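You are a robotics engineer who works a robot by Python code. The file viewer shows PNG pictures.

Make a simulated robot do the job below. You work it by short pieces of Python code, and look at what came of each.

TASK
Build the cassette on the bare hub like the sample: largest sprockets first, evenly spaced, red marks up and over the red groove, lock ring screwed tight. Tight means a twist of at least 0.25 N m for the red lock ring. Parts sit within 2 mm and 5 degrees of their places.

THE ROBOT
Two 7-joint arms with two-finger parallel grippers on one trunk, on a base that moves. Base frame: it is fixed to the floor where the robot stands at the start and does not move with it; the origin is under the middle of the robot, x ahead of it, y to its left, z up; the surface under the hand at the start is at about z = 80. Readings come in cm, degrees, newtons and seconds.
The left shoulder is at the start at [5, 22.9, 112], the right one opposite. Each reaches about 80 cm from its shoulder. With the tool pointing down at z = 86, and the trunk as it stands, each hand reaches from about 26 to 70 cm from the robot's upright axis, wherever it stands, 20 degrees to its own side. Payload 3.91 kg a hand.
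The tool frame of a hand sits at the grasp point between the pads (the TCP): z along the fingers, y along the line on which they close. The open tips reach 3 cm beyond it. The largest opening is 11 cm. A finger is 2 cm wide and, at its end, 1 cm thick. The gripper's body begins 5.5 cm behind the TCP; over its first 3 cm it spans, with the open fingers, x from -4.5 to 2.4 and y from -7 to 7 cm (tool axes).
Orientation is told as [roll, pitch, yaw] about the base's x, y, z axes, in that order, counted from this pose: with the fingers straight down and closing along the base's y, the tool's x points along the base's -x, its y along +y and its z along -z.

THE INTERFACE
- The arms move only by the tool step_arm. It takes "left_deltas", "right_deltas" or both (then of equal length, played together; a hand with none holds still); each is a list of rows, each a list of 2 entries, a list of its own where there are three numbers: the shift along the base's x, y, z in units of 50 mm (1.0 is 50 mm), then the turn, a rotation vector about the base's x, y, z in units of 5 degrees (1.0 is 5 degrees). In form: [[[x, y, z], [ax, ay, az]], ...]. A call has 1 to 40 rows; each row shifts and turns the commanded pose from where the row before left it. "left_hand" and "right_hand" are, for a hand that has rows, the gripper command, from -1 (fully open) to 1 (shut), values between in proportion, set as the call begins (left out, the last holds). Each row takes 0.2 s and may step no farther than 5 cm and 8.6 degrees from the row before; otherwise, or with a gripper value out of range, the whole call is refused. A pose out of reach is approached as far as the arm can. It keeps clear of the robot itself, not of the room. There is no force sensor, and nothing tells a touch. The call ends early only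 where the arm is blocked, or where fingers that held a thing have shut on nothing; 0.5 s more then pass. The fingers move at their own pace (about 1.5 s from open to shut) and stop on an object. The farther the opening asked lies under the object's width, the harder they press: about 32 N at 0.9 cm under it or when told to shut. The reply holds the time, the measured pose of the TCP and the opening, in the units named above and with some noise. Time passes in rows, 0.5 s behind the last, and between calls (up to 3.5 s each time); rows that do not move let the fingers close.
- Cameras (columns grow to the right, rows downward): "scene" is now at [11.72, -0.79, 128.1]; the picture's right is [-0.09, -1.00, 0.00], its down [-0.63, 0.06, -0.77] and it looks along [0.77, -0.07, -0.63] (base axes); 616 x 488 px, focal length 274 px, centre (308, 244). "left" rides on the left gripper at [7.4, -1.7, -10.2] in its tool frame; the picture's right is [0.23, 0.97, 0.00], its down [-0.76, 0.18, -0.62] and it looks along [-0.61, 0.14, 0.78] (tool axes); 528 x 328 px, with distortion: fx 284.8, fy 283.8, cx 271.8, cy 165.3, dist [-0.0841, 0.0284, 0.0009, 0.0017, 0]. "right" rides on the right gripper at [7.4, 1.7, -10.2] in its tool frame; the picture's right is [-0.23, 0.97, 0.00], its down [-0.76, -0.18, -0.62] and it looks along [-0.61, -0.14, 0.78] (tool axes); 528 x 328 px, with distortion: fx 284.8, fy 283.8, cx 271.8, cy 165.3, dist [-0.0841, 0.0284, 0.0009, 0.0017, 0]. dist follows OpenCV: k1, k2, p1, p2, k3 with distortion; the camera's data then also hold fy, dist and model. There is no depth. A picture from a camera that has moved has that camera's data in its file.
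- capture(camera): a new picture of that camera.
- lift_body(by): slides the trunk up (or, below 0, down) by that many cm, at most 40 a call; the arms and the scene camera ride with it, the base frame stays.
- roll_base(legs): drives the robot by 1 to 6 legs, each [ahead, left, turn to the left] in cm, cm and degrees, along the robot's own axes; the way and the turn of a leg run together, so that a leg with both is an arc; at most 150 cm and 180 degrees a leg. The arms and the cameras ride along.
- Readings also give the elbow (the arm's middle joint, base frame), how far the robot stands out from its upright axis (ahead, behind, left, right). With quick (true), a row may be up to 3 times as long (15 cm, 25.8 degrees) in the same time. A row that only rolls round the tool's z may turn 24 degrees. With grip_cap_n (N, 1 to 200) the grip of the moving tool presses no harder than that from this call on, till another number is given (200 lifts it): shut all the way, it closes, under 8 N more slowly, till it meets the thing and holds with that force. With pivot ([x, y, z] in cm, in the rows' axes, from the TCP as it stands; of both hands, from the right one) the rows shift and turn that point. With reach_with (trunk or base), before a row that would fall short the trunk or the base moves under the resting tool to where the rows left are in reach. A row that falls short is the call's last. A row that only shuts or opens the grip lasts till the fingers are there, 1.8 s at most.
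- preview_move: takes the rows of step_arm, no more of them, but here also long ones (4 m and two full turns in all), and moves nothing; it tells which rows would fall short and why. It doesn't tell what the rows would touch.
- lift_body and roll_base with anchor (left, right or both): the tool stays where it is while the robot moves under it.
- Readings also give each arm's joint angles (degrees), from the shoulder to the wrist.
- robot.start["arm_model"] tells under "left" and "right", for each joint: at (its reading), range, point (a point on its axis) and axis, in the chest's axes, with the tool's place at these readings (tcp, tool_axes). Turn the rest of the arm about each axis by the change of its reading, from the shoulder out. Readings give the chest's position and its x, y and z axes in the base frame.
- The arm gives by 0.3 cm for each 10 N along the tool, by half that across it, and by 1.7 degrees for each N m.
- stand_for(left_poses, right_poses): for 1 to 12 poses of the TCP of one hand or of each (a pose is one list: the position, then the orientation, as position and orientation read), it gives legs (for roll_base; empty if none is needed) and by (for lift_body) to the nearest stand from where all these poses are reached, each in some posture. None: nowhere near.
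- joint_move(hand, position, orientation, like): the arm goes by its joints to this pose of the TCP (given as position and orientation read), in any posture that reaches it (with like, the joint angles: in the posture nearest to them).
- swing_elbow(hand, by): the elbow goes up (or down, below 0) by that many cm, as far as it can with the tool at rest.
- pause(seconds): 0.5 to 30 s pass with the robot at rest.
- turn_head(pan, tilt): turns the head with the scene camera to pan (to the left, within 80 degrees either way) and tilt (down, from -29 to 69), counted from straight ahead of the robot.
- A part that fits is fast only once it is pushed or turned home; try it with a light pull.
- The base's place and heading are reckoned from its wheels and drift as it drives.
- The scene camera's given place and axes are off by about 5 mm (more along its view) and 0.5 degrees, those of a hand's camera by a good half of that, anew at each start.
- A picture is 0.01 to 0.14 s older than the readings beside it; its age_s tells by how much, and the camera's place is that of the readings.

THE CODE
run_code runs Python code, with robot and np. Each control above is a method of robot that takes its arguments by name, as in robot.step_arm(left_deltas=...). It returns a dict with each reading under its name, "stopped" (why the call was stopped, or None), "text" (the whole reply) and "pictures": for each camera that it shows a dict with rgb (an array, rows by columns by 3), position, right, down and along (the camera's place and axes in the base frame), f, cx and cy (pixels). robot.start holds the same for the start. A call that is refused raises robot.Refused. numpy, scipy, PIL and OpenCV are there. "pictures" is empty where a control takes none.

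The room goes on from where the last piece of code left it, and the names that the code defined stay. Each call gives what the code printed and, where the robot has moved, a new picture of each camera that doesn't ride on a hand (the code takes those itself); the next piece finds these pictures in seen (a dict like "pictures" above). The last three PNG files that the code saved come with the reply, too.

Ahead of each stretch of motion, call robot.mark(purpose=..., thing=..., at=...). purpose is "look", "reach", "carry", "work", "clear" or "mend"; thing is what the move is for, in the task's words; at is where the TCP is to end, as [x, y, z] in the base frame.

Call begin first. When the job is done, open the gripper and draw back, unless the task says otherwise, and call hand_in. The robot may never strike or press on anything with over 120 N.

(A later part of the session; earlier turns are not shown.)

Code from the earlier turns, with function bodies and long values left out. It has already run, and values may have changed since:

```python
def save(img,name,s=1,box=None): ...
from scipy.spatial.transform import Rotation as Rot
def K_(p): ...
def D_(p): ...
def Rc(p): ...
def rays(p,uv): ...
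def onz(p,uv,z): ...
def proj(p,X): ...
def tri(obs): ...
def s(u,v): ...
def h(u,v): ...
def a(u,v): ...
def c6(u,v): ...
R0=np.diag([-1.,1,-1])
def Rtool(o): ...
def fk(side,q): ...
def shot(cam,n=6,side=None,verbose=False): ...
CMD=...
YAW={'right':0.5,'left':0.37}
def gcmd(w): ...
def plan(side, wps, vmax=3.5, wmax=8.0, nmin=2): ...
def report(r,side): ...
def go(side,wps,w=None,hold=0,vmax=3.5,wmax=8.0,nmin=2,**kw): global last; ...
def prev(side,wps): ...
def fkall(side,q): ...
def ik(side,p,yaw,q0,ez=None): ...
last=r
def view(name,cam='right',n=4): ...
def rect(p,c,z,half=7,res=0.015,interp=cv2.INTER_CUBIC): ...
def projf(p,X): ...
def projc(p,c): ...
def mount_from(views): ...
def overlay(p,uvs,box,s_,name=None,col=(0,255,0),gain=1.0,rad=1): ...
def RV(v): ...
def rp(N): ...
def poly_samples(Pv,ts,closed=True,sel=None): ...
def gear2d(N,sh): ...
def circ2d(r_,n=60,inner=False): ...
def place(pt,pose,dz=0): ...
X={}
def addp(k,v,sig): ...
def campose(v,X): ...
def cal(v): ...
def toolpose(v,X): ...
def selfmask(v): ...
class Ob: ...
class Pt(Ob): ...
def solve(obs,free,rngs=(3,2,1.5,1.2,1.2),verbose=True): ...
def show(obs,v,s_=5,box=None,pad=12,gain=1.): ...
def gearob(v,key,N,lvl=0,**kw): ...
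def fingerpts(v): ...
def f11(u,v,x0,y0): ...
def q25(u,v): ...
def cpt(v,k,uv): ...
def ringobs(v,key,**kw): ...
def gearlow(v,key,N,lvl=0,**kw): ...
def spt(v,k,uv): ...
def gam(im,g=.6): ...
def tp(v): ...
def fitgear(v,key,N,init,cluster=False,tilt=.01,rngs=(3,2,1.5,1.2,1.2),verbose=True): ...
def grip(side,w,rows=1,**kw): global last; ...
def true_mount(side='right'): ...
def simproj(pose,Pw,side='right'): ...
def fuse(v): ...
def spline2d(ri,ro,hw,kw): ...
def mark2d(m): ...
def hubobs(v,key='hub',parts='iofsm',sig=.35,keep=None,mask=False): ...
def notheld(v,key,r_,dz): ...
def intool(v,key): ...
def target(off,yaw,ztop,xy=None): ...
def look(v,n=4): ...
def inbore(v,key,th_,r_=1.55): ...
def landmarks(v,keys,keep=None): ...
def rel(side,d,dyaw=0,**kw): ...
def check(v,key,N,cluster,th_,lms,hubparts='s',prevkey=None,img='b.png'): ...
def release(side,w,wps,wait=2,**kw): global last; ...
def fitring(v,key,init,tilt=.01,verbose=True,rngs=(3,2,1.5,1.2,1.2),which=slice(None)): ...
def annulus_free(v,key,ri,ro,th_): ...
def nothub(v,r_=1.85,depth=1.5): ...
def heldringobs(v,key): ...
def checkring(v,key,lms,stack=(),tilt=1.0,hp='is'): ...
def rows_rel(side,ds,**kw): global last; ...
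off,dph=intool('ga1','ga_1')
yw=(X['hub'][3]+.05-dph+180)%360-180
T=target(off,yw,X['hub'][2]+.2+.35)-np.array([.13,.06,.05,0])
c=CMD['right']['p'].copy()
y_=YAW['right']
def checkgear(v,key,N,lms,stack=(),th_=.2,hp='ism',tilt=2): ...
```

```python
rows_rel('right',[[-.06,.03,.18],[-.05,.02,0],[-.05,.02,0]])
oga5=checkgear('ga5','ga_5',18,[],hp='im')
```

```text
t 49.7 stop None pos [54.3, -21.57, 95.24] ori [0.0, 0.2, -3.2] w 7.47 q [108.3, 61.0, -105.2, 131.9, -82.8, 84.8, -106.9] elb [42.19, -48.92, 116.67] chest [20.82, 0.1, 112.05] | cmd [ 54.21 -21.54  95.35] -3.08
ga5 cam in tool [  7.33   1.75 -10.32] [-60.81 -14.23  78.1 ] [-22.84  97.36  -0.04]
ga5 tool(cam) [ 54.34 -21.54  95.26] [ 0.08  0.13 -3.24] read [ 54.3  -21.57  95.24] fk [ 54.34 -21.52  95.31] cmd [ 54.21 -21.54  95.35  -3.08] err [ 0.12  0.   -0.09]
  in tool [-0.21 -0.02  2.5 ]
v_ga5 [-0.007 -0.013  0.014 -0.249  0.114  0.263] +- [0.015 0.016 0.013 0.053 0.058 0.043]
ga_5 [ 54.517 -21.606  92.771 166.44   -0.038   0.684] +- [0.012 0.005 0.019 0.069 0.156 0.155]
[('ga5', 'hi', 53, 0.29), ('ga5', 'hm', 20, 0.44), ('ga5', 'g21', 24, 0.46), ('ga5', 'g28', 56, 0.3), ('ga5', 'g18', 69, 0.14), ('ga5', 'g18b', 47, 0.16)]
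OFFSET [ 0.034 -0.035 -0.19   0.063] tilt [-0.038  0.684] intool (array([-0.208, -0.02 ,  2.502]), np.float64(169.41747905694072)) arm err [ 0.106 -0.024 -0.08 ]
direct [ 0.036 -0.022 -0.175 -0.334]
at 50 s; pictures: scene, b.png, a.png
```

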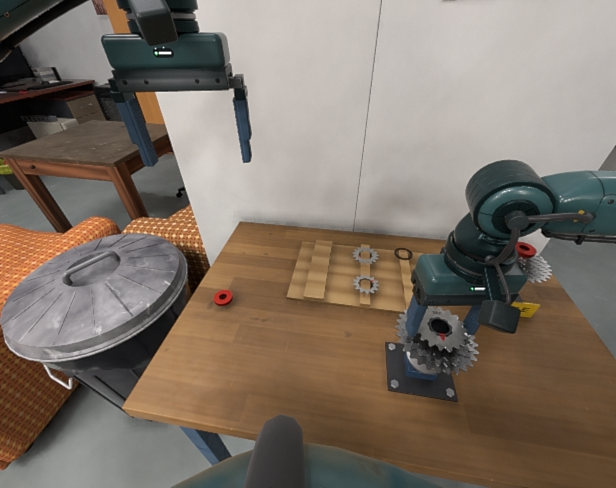

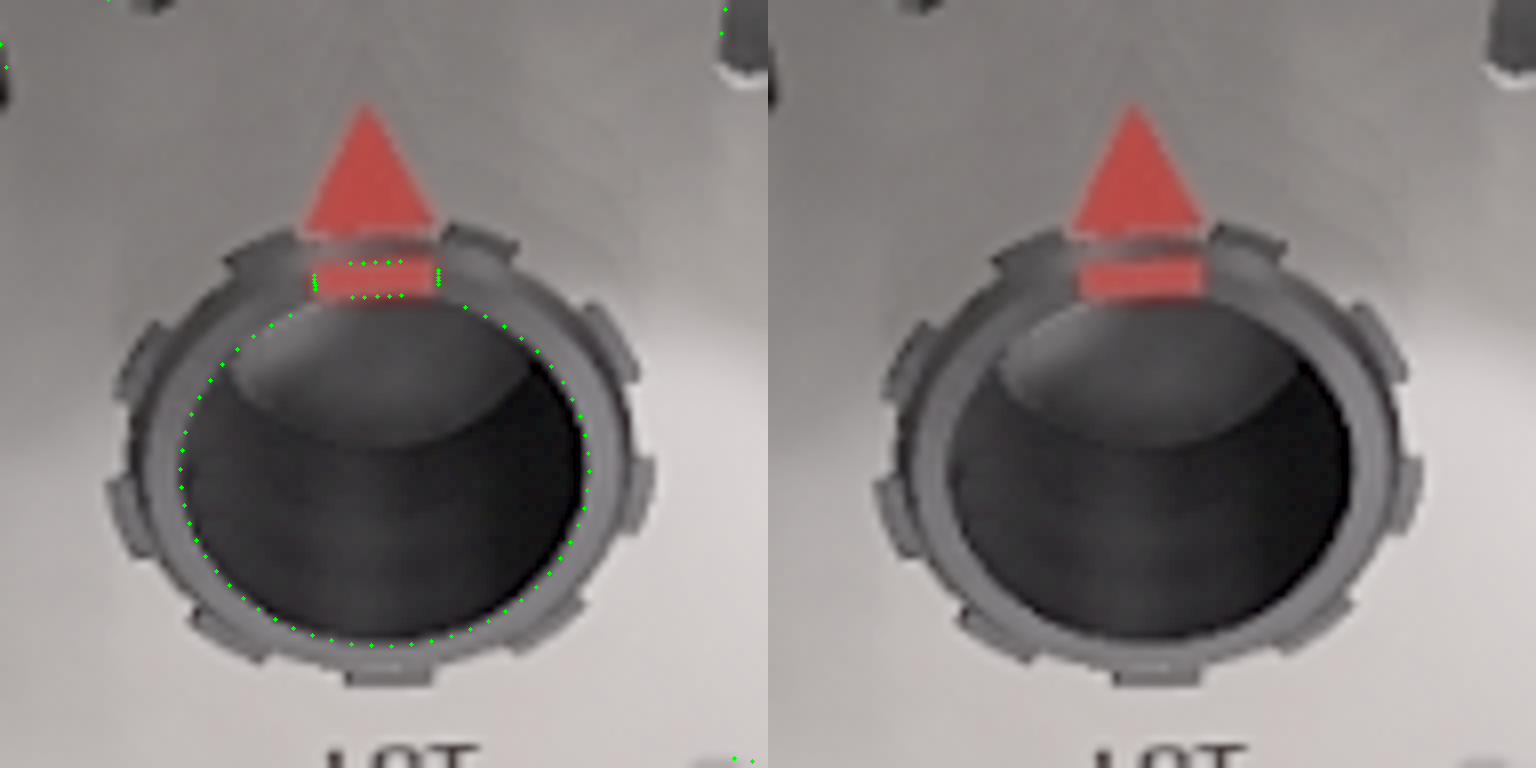

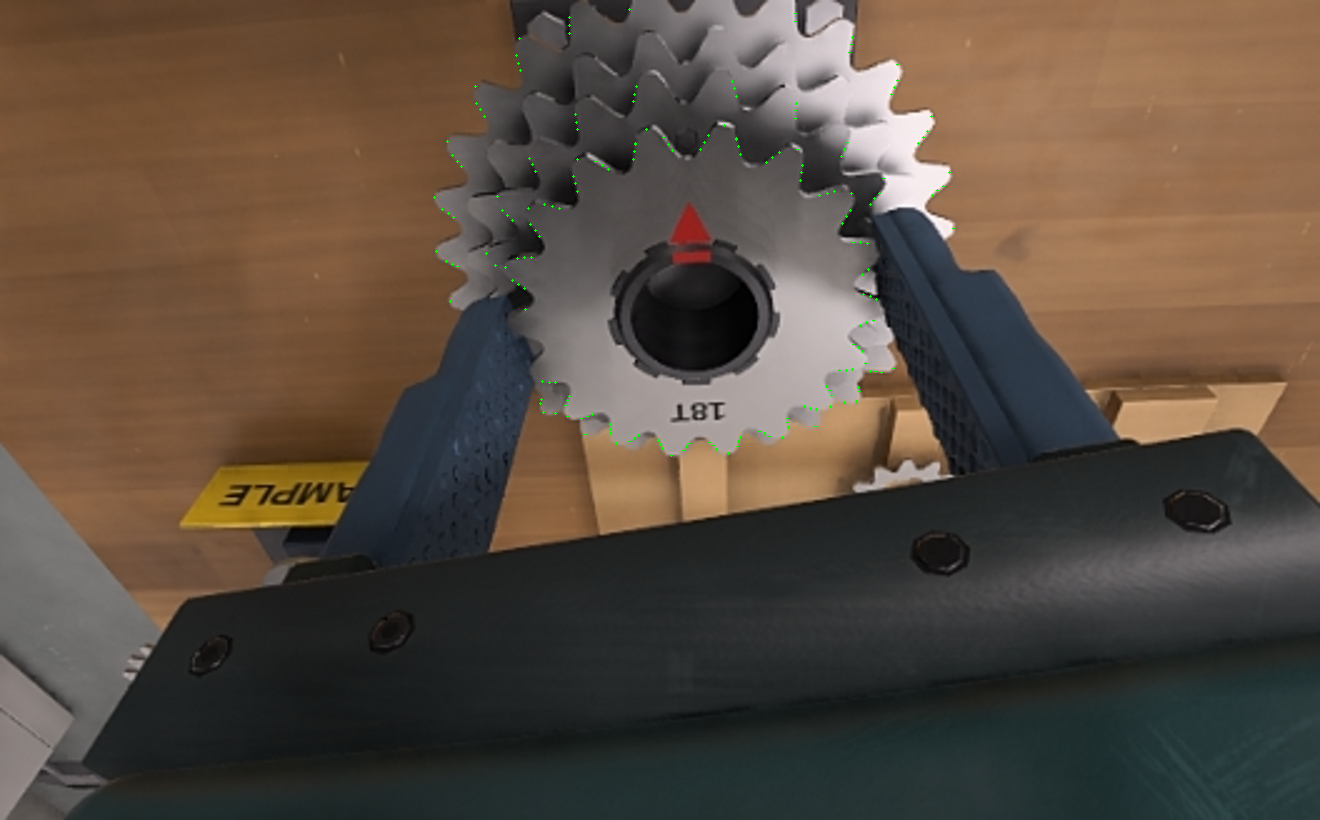

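```python
rows_rel('right',[[0,0,-.25],[0,0,-.35],[0,0,-.25],[0,0,-.1]])
oga6=checkgear('ga6','ga_6',18,[],hp='im')
if X['ga_6'][2]-X['hub'][2]<-.8:
    c=CMD['right']['p'].copy();y_=YAW['right']
    robot.mark(purpose="clear",thing="18-tooth sprocket",at=[54.7,-21.6,97.5])
    release('right',8.8,[(c[0]+.1,c[1],96.3,y_),(c[0]+.5,c[1]-.1,97.5,y_-1)],vmax=2.5)
    p=look('ga7')
    addp('g18h',X['ga_6'],[1,1,1,5,3,3]);addp('clh',X['clh'],[.05,.05,.02,1])
    oga7=[gearob('ga7','g18h',18),gearlow('ga7','g18h',18)]+hubobs('ga7',parts='ims')+[gearob('ga7','clh',21,keep=notheld('ga7','g18h',4.0,0)),gearob('ga7','clh',28,2,keep=notheld('ga7','clh',5.2,-.5))]
    solve(oga7,['v_ga7','g18h','clh'],rngs=(2.5,2,1.5,1.2));print(X['g18h'][:4]-X['hub'],X['clh']-X['hub'])
    save(gam(show(oga7,'ga7',5,box=(160,0,400,190))),'a.png')
```

```text
t 50.6 stop None pos [54.33, -21.48, 94.64] ori [0.0, 0.0, -3.2] w 7.47 q [107.4, 60.8, -105.6, 132.1, -84.0, 84.2, -106.6] elb [42.15, -48.89, 116.48] chest [20.78, 0.07, 112.08] | cmd [ 54.21 -21.54  94.4 ] -3.08
ga6 cam in tool [  7.44   1.72 -10.42] [-60.74 -14.11  78.17] [-22.62  97.41   0.01]
ga6 tool(cam) [ 54.31 -21.46  94.66] [ 0.02  0.02 -3.13] read [ 54.33 -21.48  94.64] fk [ 54.31 -21.44  94.67] cmd [ 54.21 -21.54  94.4   -3.08] err [0.09 0.08 0.26]
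  in tool [-0.21 -0.02  2.49]
v_ga6 [ 0.001 -0.053  0.017 -0.211  0.129  0.192] +- [0.012 0.013 0.011 0.048 0.047 0.029]
ga_6 [ 54.492 -21.568  92.174 166.49   -0.043   0.643] +- [0.011 0.005 0.018 0.061 0.151 0.147]
[('ga6', 'hi', 52, 0.16), ('ga6', 'hm', 20, 0.44), ('ga6', 'g21', 25, 0.44), ('ga6', 'g28', 99, 0.29), ('ga6', 'g18', 70, 0.14), ('ga6', 'g18b', 47, 0.16)]
OFFSET [ 0.009  0.003 -0.787  0.114] tilt [-0.043  0.643] intool (array([-0.205, -0.021,  2.496]), np.float64(169.42515437206072)) arm err [0.08  0.016 0.267]
direct [ 0.013  0.016 -0.777 -0.103]
at 51 s; pictures: scene, b.png, a.png
```

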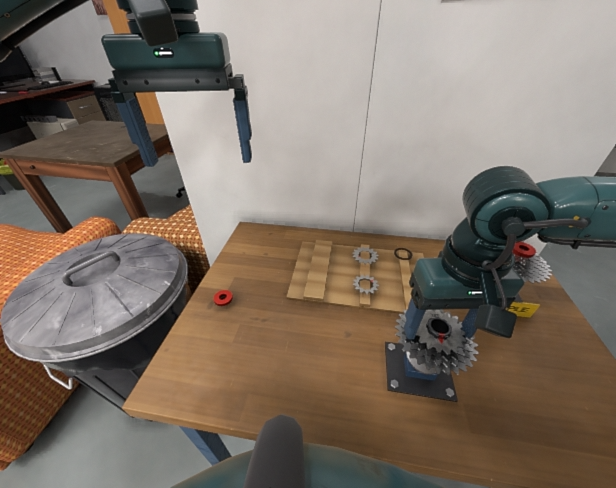

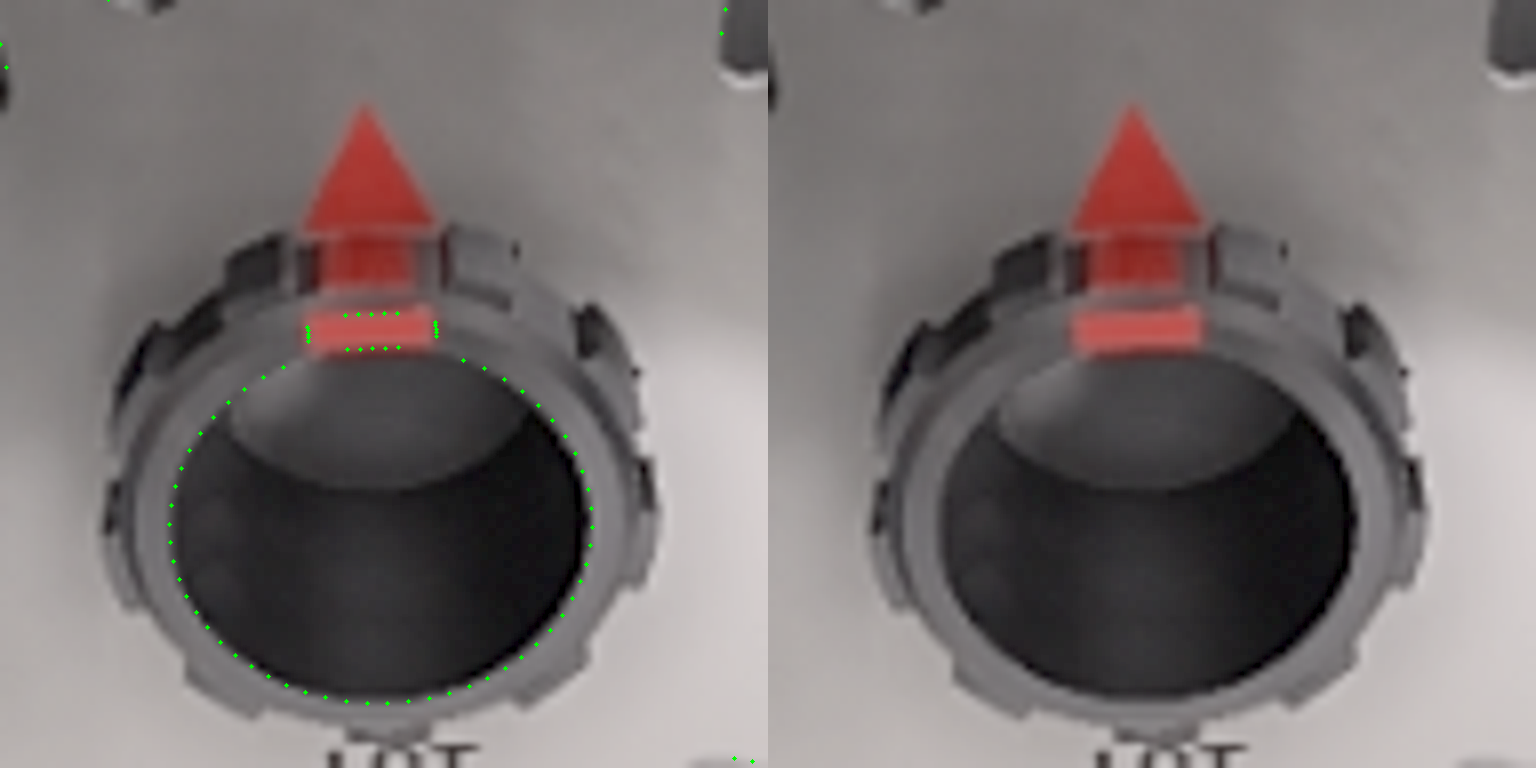

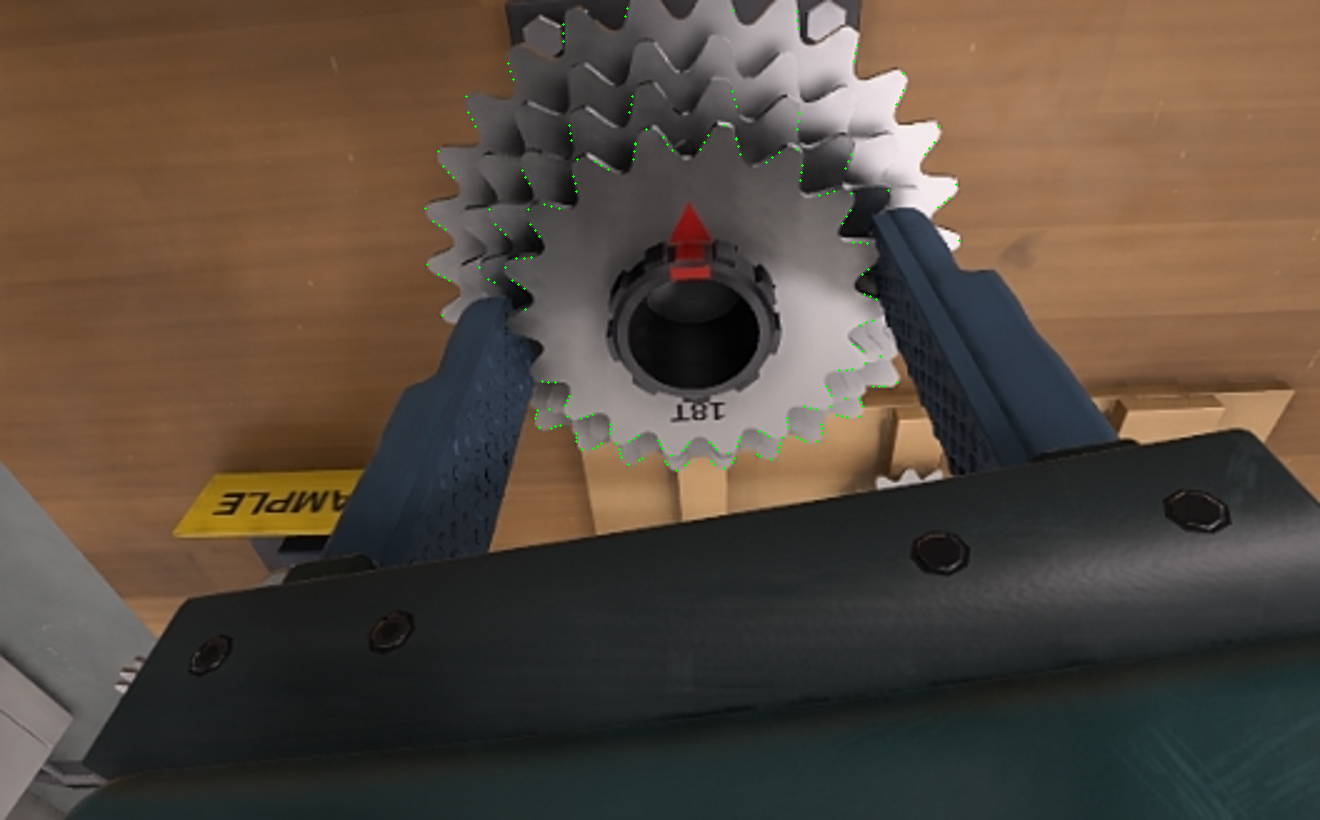

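```python
def release(side,w,wps,pre=((0,0,0),(0,0,0)),**kw):
    global last
    pre=np.array(pre,float);CMD[side]['p']=CMD[side]['p']+pre.sum(0)
    rows,path=plan(side,wps,**kw)
    last=robot.step_arm(**{side+'_deltas':[[[float(v) for v in d/5],[0,0,0]] for d in pre]+rows,side+'_hand':gcmd(w)})
    CMD[side]['p']=path[-1,:3].copy();YAW[side]=float(path[-1,3]);report(last,side);return last
c=CMD['right']['p'].copy();y_=YAW['right']
robot.mark(purpose="clear",thing="18-tooth sprocket",at=[54.7,-21.6,97.5])
release('right',8.7,[(c[0]+.1,c[1],96.3,y_),(c[0]+.5,c[1]-.1,97.5,y_-1)],pre=[(0,0,.25),(0,0,0)],vmax=2.5)
p=look('ga7')
addp('g18h',X['ga_6']-[0,0,.15,0,0,.6],[1,1,1,5,3,3]);addp('clh',np.r_[X['clh'][:4],0,0],[.1,.1,.1,1,1,1])
def clobs(v,keep=None):
    k1=notheld(v,'clh',4.7,0);k2=notheld(v,'clh',5.2,-.5);k0=keep or (lambda P_,uv: True)
    return [gearob(v,'clh',21,keep=k0),gearob(v,'clh',24,1,keep=lambda P_,uv:k0(P_,uv)&k1(P_,uv)),gearob(v,'clh',28,2,keep=lambda P_,uv:k0(P_,uv)&k2(P_,uv))]
oga7=[gearob('ga7','g18h',18),gearlow('ga7','g18h',18)]+hubobs('ga7',parts='ims')+clobs('ga7',notheld('ga7','g18h',4.0,0))
solve(oga7,['v_ga7','g18h','clh'],rngs=(2.5,2,1.5,1.2));print(X['g18h'][:4]-X['hub'],X['clh'][:4]-X['hub'])
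save(gam(show(oga7,'ga7',5,box=(160,0,400,190))),'a.png')
```

```text
t 52.2 stop None pos [54.8, -21.53, 97.46] ori [-0.1, -0.1, -4.2] w 8.66 q [110.1, 60.8, -102.6, 130.7, -79.4, 87.5, -106.8] elb [41.9, -48.81, 117.18] chest [20.83, 0.09, 112.06] | cmd [ 54.71 -21.64  97.5 ] -4.08
ga7 cam in tool [  7.42   1.59 -10.37] [-60.74 -14.05  78.19] [-22.65  97.4   -0.08]
ga7 tool(cam) [ 54.73 -21.57  97.45] [ 0.03 -0.03 -4.16] read [ 54.8  -21.53  97.46] fk [ 54.69 -21.54  97.46] cmd [ 54.71 -21.64  97.5   -4.08] err [ 0.02  0.08 -0.05]
v_ga7 [-0.019 -0.043  0.003 -0.022  0.008  0.001] +- [0.014 0.013 0.02  0.047 0.046 0.048]
g18h [ 54.472 -21.566  92.01  166.357  -0.374  -0.024] +- [0.014 0.006 0.028 0.078 0.207 0.205]
clh [ 54.473 -21.58   91.508 166.359  -0.069   0.092] +- [0.012 0.005 0.021 0.06  0.099 0.104]
[('ga7', 'g18', 76, 0.15), ('ga7', 'g18b', 54, 0.6), ('ga7', 'hi', 53, 0.15), ('ga7', 'hs', 36, 0.07), ('ga7', 'hm', 20, 0.14), ('ga7', 'g21', 48, 0.17), ('ga7', 'g24', 30, 0.15), ('ga7', 'g28', 94, 0.15)]
[-0.01  0.01 -0.95 -0.02] [-0.01 -0.01 -1.45 -0.02]
at 52 s; pictures: scene, a.png
```

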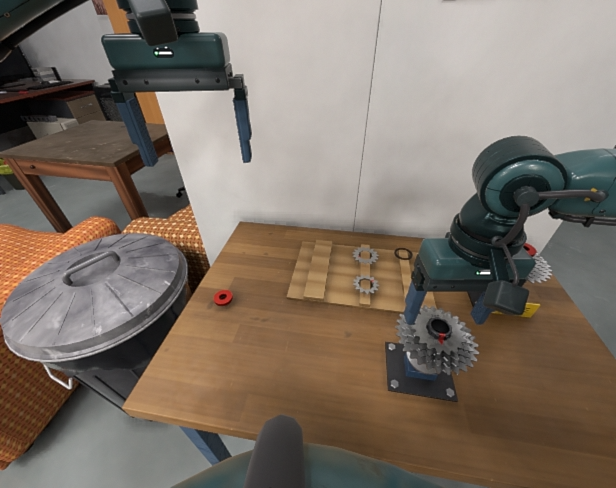

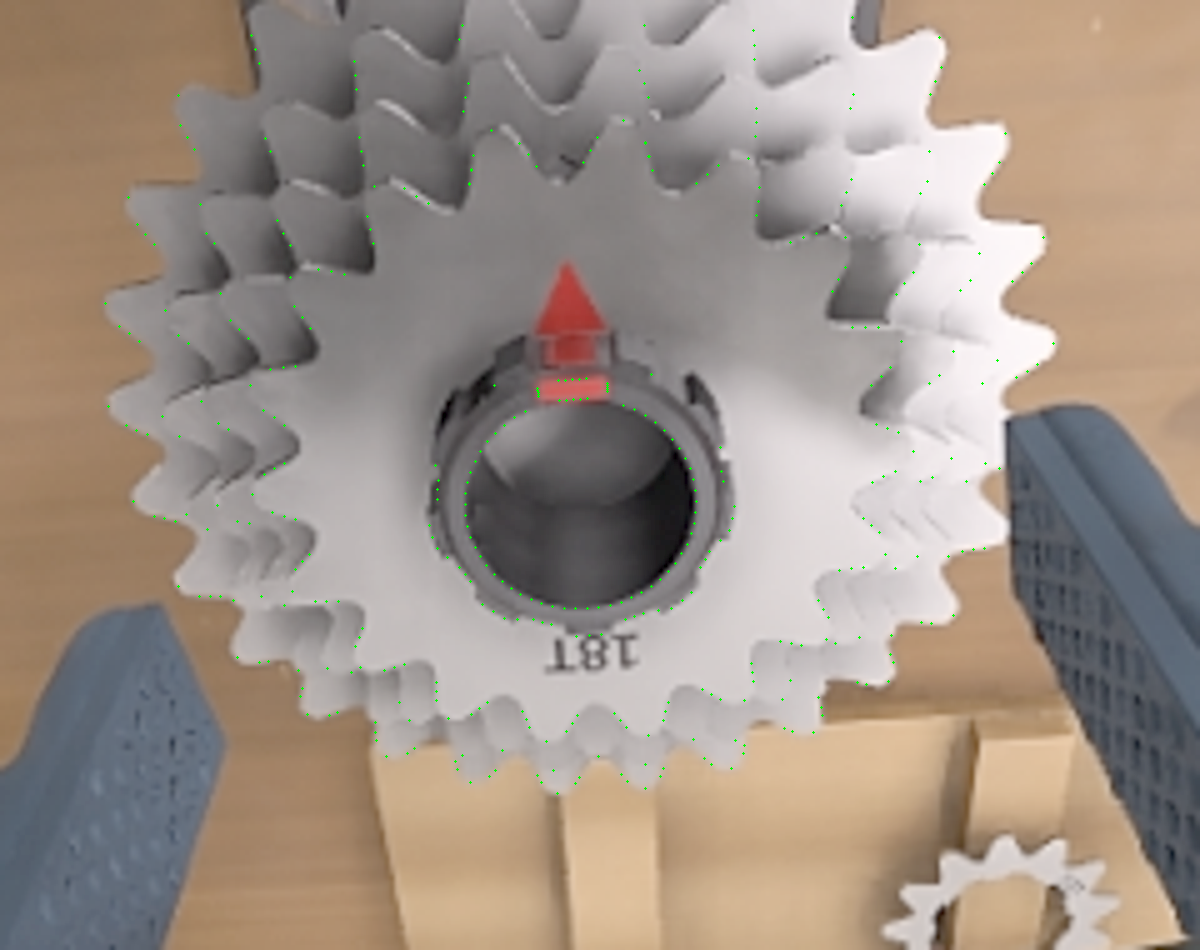

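```python
sp=X['sp2']
robot.mark(purpose="reach",thing="second spacer",at=[float(sp[0]),float(sp[1]),float(sp[2]+2.7)])
go('right',[(63,-23.7,98.5,-12),(75,-26.6,94.5,-24),(sp[0]-.4,sp[1],88.5,-30),(sp[0]-.08,sp[1]+.04,85.7,-30)],w=5.8)
p=look('sb0')
ob=fitring('sb0','sb_0',X['sp2'])
save(show(ob,'sb0',2.5,box=(0,0,528,328)),'a.png')
```

```text
t 54.9 stop None pos [82.68, -28.47, 85.77] ori [0.0, 0.4, -30.0] w 5.77 q [88.0, 28.5, -103.6, 46.7, -80.9, 78.4, -132.2] elb [54.39, -35.8, 110.56] chest [20.82, 0.09, 112.1] | cmd [ 82.93 -28.5   85.7 ] -30.0
sb0 cam in tool [  7.26   1.77 -10.3 ] [-60.85 -14.01  78.11] [-22.68  97.39  -0.19]
sb0 tool(cam) [ 82.74 -28.47  85.73] [  0.09   0.38 -29.94] read [ 82.68 -28.47  85.77] fk [ 82.71 -28.48  85.73] cmd [ 82.93 -28.5   85.7  -30.  ] err [-0.2   0.03  0.03]
sb_0 [ 82.972 -28.499  81.935  -0.     -0.     -0.   ] +- [0.006 0.005 0.014 0.001 0.01  0.01 ]
[('sb0', 'spo', 37, 0.15), ('sb0', 'spi', 26, 0.22), ('sb0', 'spob', 25, 0.16), ('sb0', 'spib', 35, 0.15)]
  in tool [-0.24  0.09  3.79] world d [ 0.24 -0.03 -3.8 ]
at 55 s; pictures: scene, a.png
```

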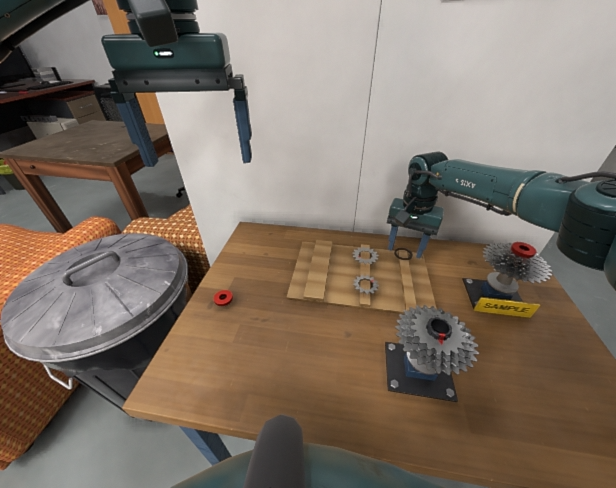

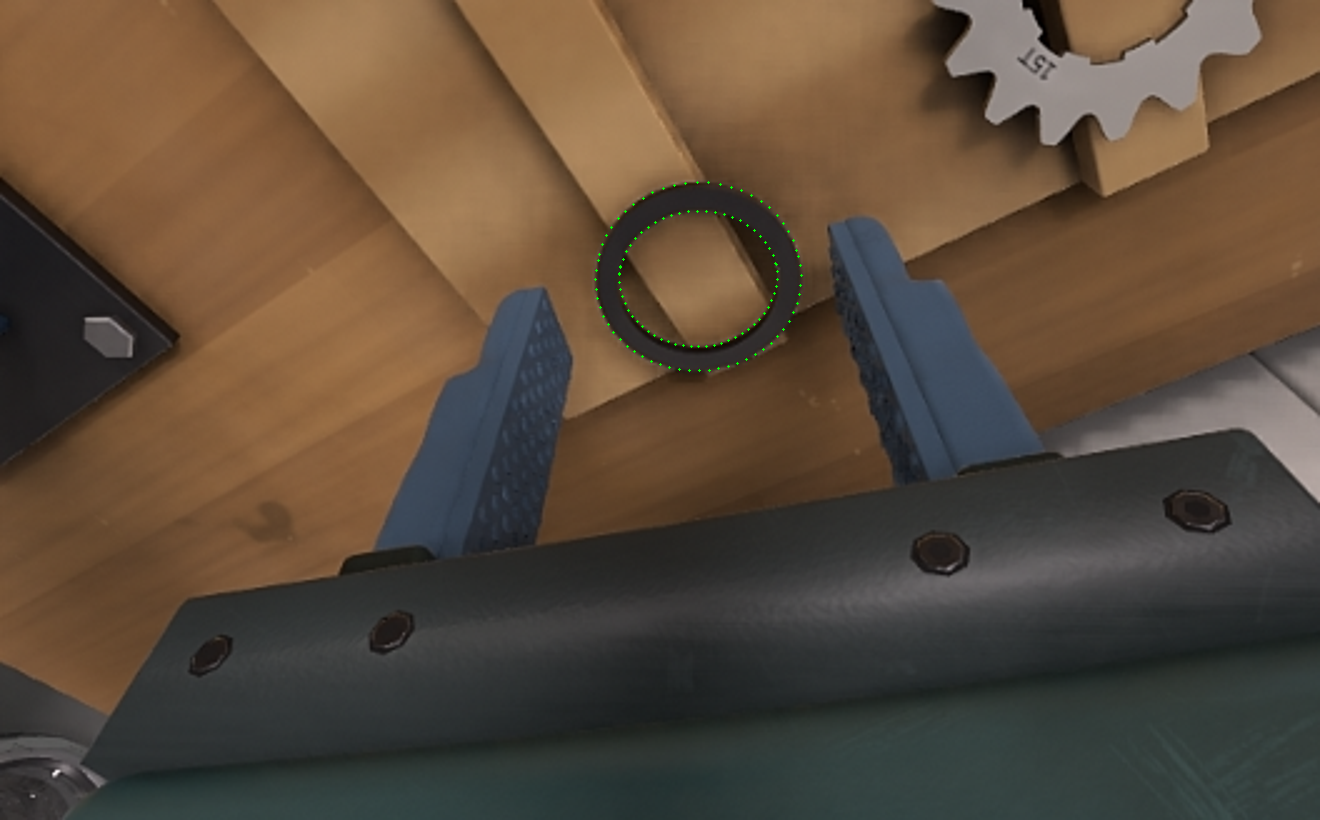

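```python
rel('right',[.15,-.02,-1.12],vmax=1.0)
grip('right',3.4,grip_cap_n=25)
p=look('sb1')
ob=fitring('sb1','sb_1',X['sb_0'])
save(show(ob,'sb1',2.5,box=(0,0,528,328)),'a.png')
off,_=intool('sb1','sb_1')
def stackobs(v,fr,stack):
    # stack: list of (key,N) from the bottom up, above the cluster
    o=[];kp=fr
    for k,N in stack[::-1]:
        o.append(gearob(v,k,N,keep=kp));kp=(lambda a_,b_:(lambda P_,uv:a_(P_,uv)&b_(P_,uv)))(kp,notheld(v,k,rp(N)+.35,0))
    return o+clobs(v,kp)
def checkring(v,key,lms,stack=(),tilt=1.0,hp='is'):
    p=look(v);addp('v_'+v,np.zeros(6),[.05]*3+[.07]*3)
    t,Rt=toolpose(v,X)
    addp(key,np.r_[t+Rt@off,0,0,0],[1,1,1,1e-3,tilt,tilt])
    ob=heldringobs(v,key)
    fr=annulus_free(v,key,1.65,2.4,.3)
    hb=hubobs(v,parts=hp,keep=fr if X[key][2]>X['hub'][2] else None)
    lm=landmarks(v,lms,keep=notheld(v,'clh',6.1,-1))+stackobs(v,fr,stack)
    solve(hb+lm+ob,['v_'+v,key],rngs=(2,1.5,1.2,1.2))
    with np.printoptions(precision=3): 
        t,Rt=toolpose(v,X)
        print('OFFSET',X[key][:3]-X['hub'][:3],'by old grip',t+Rt@off-X['hub'][:3],'tilt',X[key][4:],'intool',intool(v,key)[0],'arm err',t-p['cmd'][:3])
    save(np.hstack([gam(show(hb+ob,v,7,box=(222,60,332,170))),gam(overlay(p,[],(222,60,332,170),7))]),'b.png')
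    return hb+lm+ob
X['g18h'][4:]=0;X['clh'][4:]=0
if 4.1<last['right_grip_width']<4.6 and 2.4<off[2]<2.85 and abs(off[0])<.4:
    T=target(off,-68,X['hub'][2]+.3+.25)-np.array([.06,.08,.06,0]);print(T)
    c=CMD['right']['p'].copy()
    robot.mark(purpose="carry",thing="second spacer onto the hub",at=[54.5,-21.6,95.2])
    go('right',[(c[0],c[1],86.5,-30),(77,-27,93,-40),(66,-24.3,97.5,-56),(T[0]+1.5,T[1]-.2,97.5,-68),(T[0]+.2,T[1],T[2]+.5,-68),tuple(T)],vmax=2.8)
    osb2=checkring('sb2','sb_2',['g13'],stack=[('g18h',18)])
```

```text
t 55.8 stop None pos [83.11, -28.42, 84.56] ori [0.0, 0.4, -30.0] w 5.77 q [86.5, 27.0, -103.5, 43.9, -80.9, 77.4, -133.5] elb [54.59, -35.01, 109.96] chest [20.83, 0.1, 112.1] | cmd [ 83.08 -28.52  84.58] -30.0
t 56.8 stop None pos [83.08, -28.52, 84.45] ori [0.0, 0.3, -30.0] w 4.29 q [86.5, 27.1, -103.5, 43.8, -80.9, 77.4, -133.6] elb [54.48, -35.27, 109.98] chest [20.82, 0.1, 112.1] | cmd [ 83.08 -28.52  84.58] -30.0
sb1 cam in tool [  7.39   1.83 -10.5 ] [-60.77 -13.99  78.16] [-22.68  97.39  -0.2 ]
sb1 tool(cam) [ 83.1  -28.49  84.51] [  0.12   0.29 -29.94] read [ 83.08 -28.52  84.45] fk [ 83.08 -28.52  84.52] cmd [ 83.08 -28.52  84.58 -30.  ] err [ 0.02  0.03 -0.07]
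sb_1 [ 83.001 -28.447  81.91   -0.     -0.      0.   ] +- [0.006 0.006 0.014 0.001 0.01  0.01 ]
[('sb1', 'spo', 21, 0.29), ('sb1', 'spi', 23, 0.15), ('sb1', 'spob', 22, 0.22), ('sb1', 'spib', 33, 0.15)]
  in tool [ 0.1  -0.02  2.6 ] world d [-0.1   0.05 -2.6 ]
[ 54.47 -21.74  96.05 -68.  ]
t 60.2 stop None pos [54.48, -21.45, 96.19] ori [-0.1, 0.2, -68.1] w 4.29 q [111.7, 60.4, -107.0, 131.4, -80.7, 84.6, -42.6] elb [42.21, -48.8, 117.61] chest [20.82, 0.09, 112.05] | cmd [ 54.47 -21.74  96.05] -68.0
sb2 cam in tool [  7.36   1.75 -10.28] [-60.89 -14.24  78.02] [-22.86  97.36  -0.07]
sb2 tool(cam) [ 54.52 -21.45  96.19] [ -0.06   0.11 -68.04] read [ 54.48 -21.45  96.19] fk [ 54.5  -21.46  96.24] cmd [ 54.47 -21.74  96.05 -68.  ] err [0.04 0.29 0.14]
v_sb2 [ 0.046 -0.011 -0.003 -0.048  0.015 -0.052] +- [0.007 0.012 0.008 0.039 0.023 0.022]
sb_2 [ 54.505 -21.397  93.58    0.     -0.185   0.49 ] +- [0.005 0.016 0.03  0.001 0.328 0.283]
[('sb2', 'hi', 40, 0.15), ('sb2', 'hs', 27, 0.15), ('sb2', 'g13', 23, 0.15), ('sb2', 'g13b', 29, 0.14), ('sb2', 'g18', 42, 0.15), ('sb2', 'g21', 37, 0.15), ('sb2', 'g24', 35, 0.15), ('sb2', 'g28', 72, 0.14), ('sb2', 'spo', 34, 0.15), ('sb2', 'spi', 24, 0.57), ('sb2', 'spib', 36, 0.15)]
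OFFSET [0.023 0.175 0.62 ] by old grip [0.014 0.188 0.638] tilt [-0.185  0.49 ] intool [ 0.082 -0.013  2.618] arm err [0.079 0.267 0.148]
at 60 s; pictures: scene, a.png, b.png
```

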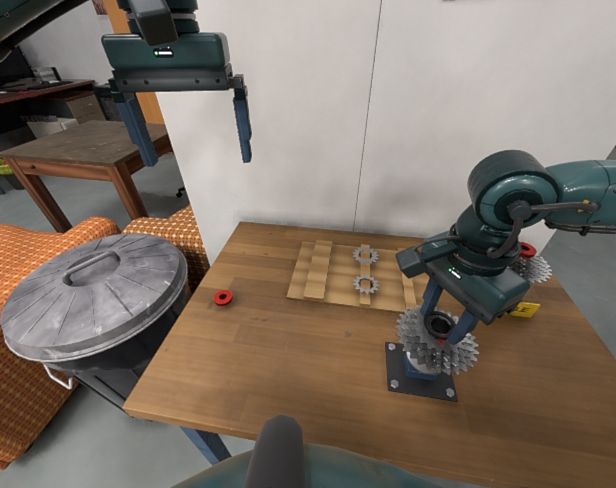

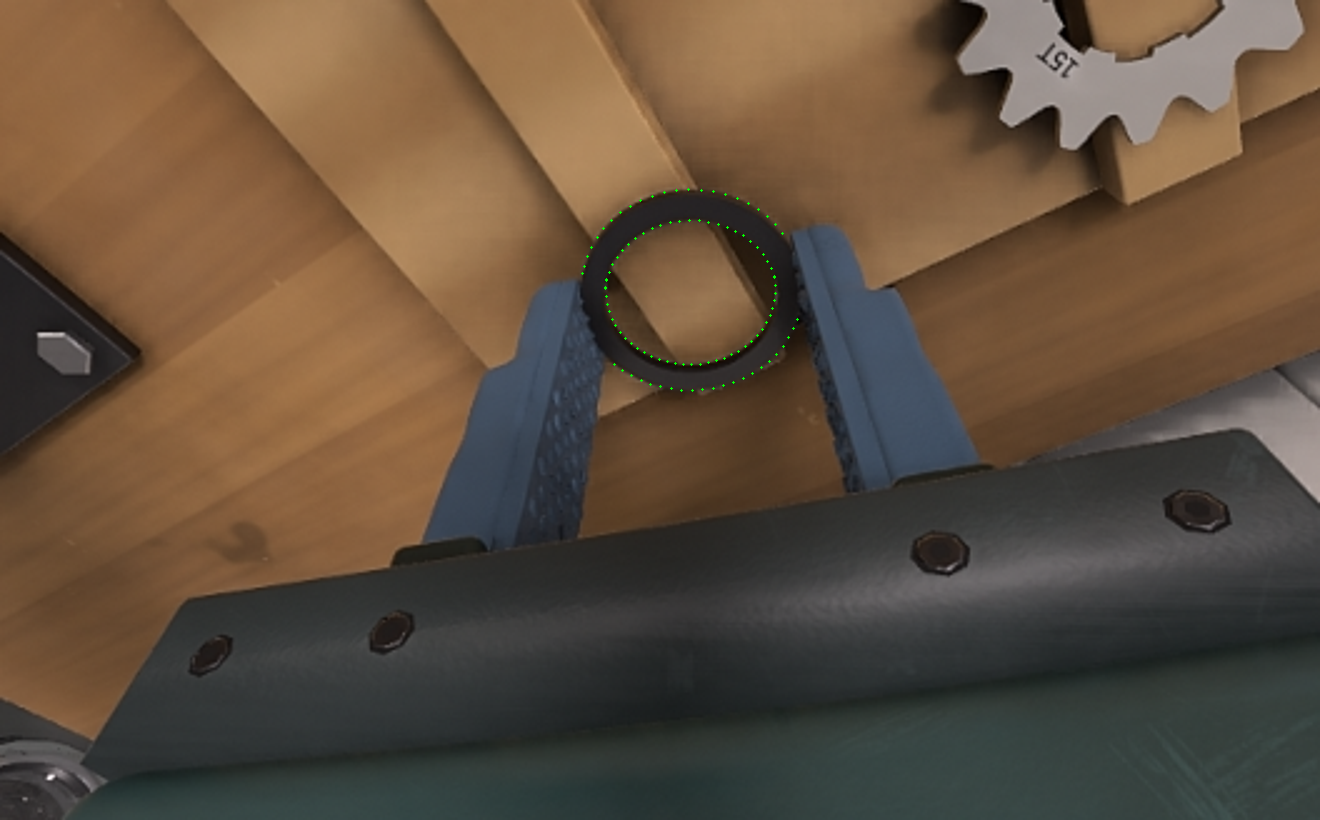

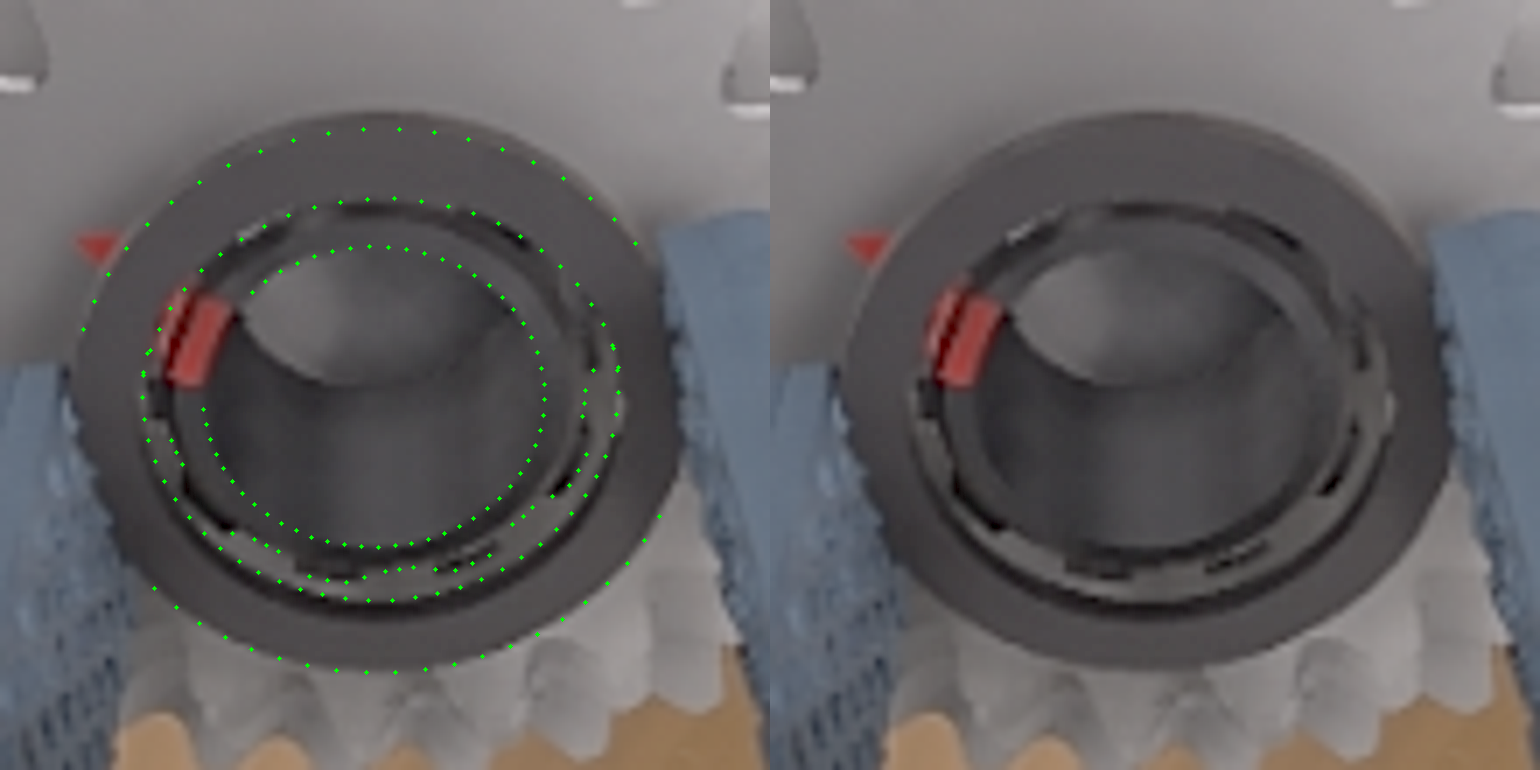

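```python
rows_rel('right',[[0,-.05,-.1],[0,-.03,-.1]])
osb3=checkring('sb3','sb_3',['g13'],stack=[('g18h',18)])
```

```text
t 60.9 stop None pos [54.6, -21.62, 95.73] ori [-0.1, 0.2, -68.1] w 4.29 q [111.2, 60.8, -107.3, 131.3, -81.3, 84.4, -43.1] elb [42.19, -49.08, 117.27] chest [20.82, 0.09, 112.05] | cmd [ 54.47 -21.82  95.85] -68.0
sb3 cam in tool [  7.36   1.7  -10.34] [-60.86 -14.19  78.06] [-22.67  97.4    0.02]
sb3 tool(cam) [ 54.59 -21.66  95.79] [ -0.13   0.14 -68.  ] read [ 54.6  -21.62  95.73] fk [ 54.55 -21.69  95.86] cmd [ 54.47 -21.82  95.85 -68.  ] err [ 0.12  0.16 -0.06]
v_sb3 [ 0.028 -0.011  0.013 -0.048 -0.005 -0.056] +- [0.007 0.011 0.008 0.039 0.023 0.023]
sb_3 [ 54.565 -21.61   93.172  -0.     -0.708   0.291] +- [0.005 0.016 0.031 0.001 0.328 0.288]
[('sb3', 'hi', 45, 0.15), ('sb3', 'hs', 21, 0.15), ('sb3', 'g13', 18, 0.15), ('sb3', 'g13b', 28, 0.15), ('sb3', 'g18', 44, 0.29), ('sb3', 'g21', 38, 0.15), ('sb3', 'g24', 31, 0.15), ('sb3', 'g28', 67, 0.15), ('sb3', 'spo', 33, 0.15), ('sb3', 'spi', 24, 0.17), ('sb3', 'spib', 33, 0.15)]
OFFSET [ 0.082 -0.038  0.211] by old grip [ 0.074 -0.021  0.254] tilt [-0.708  0.291] intool [ 0.079 -0.014  2.642] arm err [ 0.141  0.137 -0.036]
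at 61 s; pictures: scene, b.png
```

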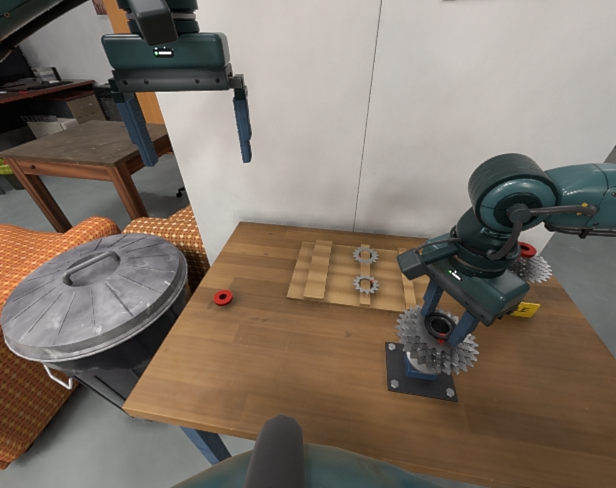

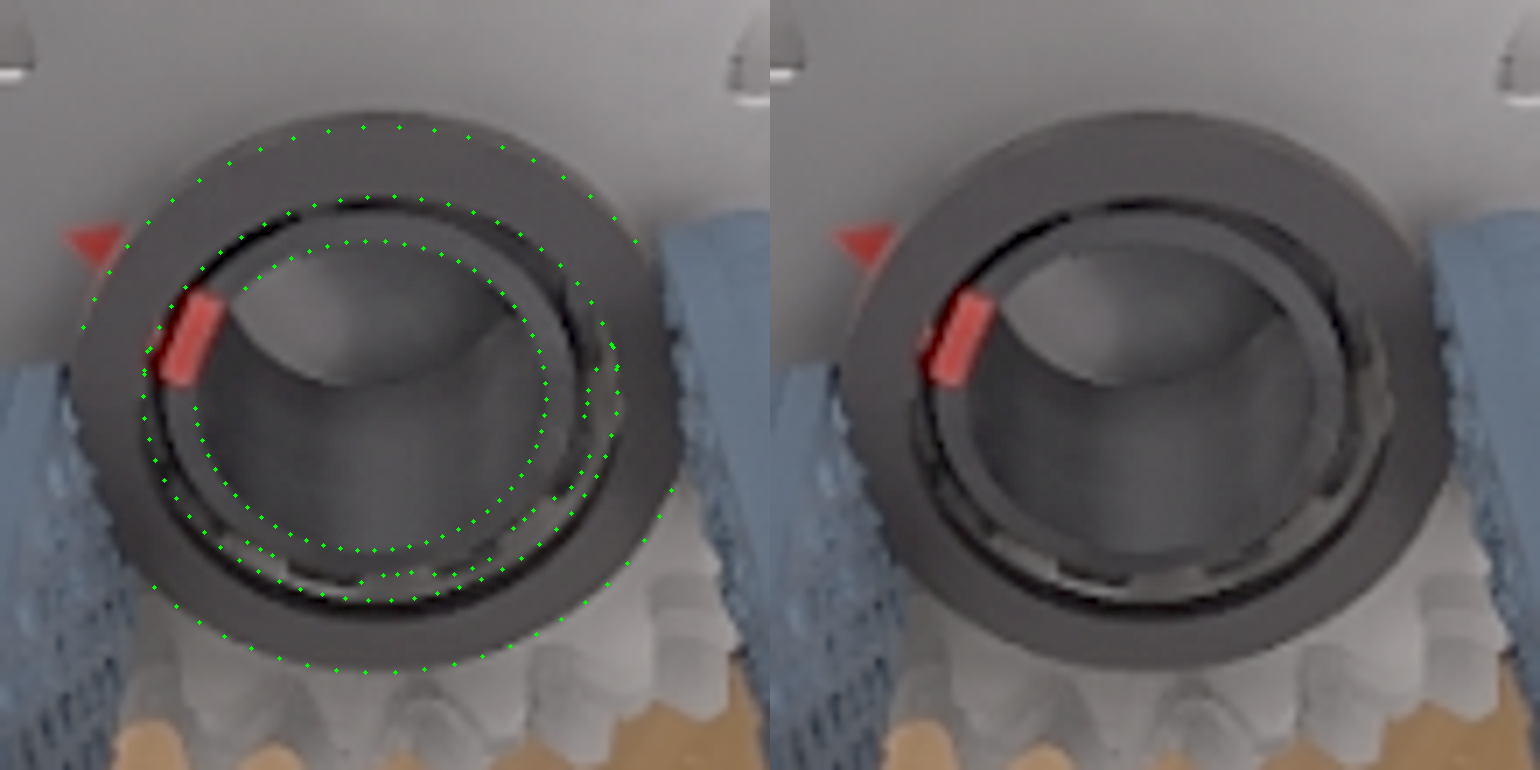

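```python
rows_rel('right',[[-.11,.03,0],[0,0,-.05],[0,0,-.12],[0,0,-.13]])
osb4=checkring('sb4','sb_4',['g13'],stack=[('g18h',18)],hp='i',tilt=3)
```

```text
t 62.1 stop None pos [54.53, -21.69, 95.45] ori [-0.1, 0.2, -68.1] w 4.29 q [110.8, 60.9, -107.5, 131.6, -81.8, 84.1, -42.8] elb [42.09, -49.05, 117.6] chest [20.82, 0.1, 112.05] | cmd [ 54.36 -21.79  95.55] -68.0
sb4 cam in tool [  7.4    1.63 -10.43] [-60.89 -14.09  78.06] [-22.66  97.4   -0.11]
sb4 tool(cam) [ 54.48 -21.68  95.52] [ -0.13   0.15 -68.04] read [ 54.53 -21.69  95.45] fk [ 54.43 -21.69  95.55] cmd [ 54.36 -21.79  95.55 -68.  ] err [ 0.11  0.1  -0.03]
v_sb4 [ 0.024  0.012  0.015 -0.038 -0.044 -0.023] +- [0.007 0.011 0.008 0.039 0.023 0.023]
sb_4 [ 54.449 -21.607  92.89   -0.     -0.899   0.186] +- [0.005 0.017 0.034 0.001 0.41  0.35 ]
[('sb4', 'hi', 47, 0.16), ('sb4', 'g13', 18, 0.14), ('sb4', 'g13b', 28, 0.15), ('sb4', 'g18', 47, 0.15), ('sb4', 'g21', 35, 0.15), ('sb4', 'g24', 32, 0.15), ('sb4', 'g28', 68, 0.14), ('sb4', 'spo', 31, 0.16), ('sb4', 'spi', 17, 0.28), ('sb4', 'spib', 29, 0.58)]
OFFSET [-0.034 -0.036 -0.071] by old grip [-0.033 -0.021 -0.024] tilt [-0.899  0.186] intool [ 0.084 -0.022  2.647] arm err [ 0.143  0.107 -0.014]
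at 62 s; pictures: scene, b.png
```

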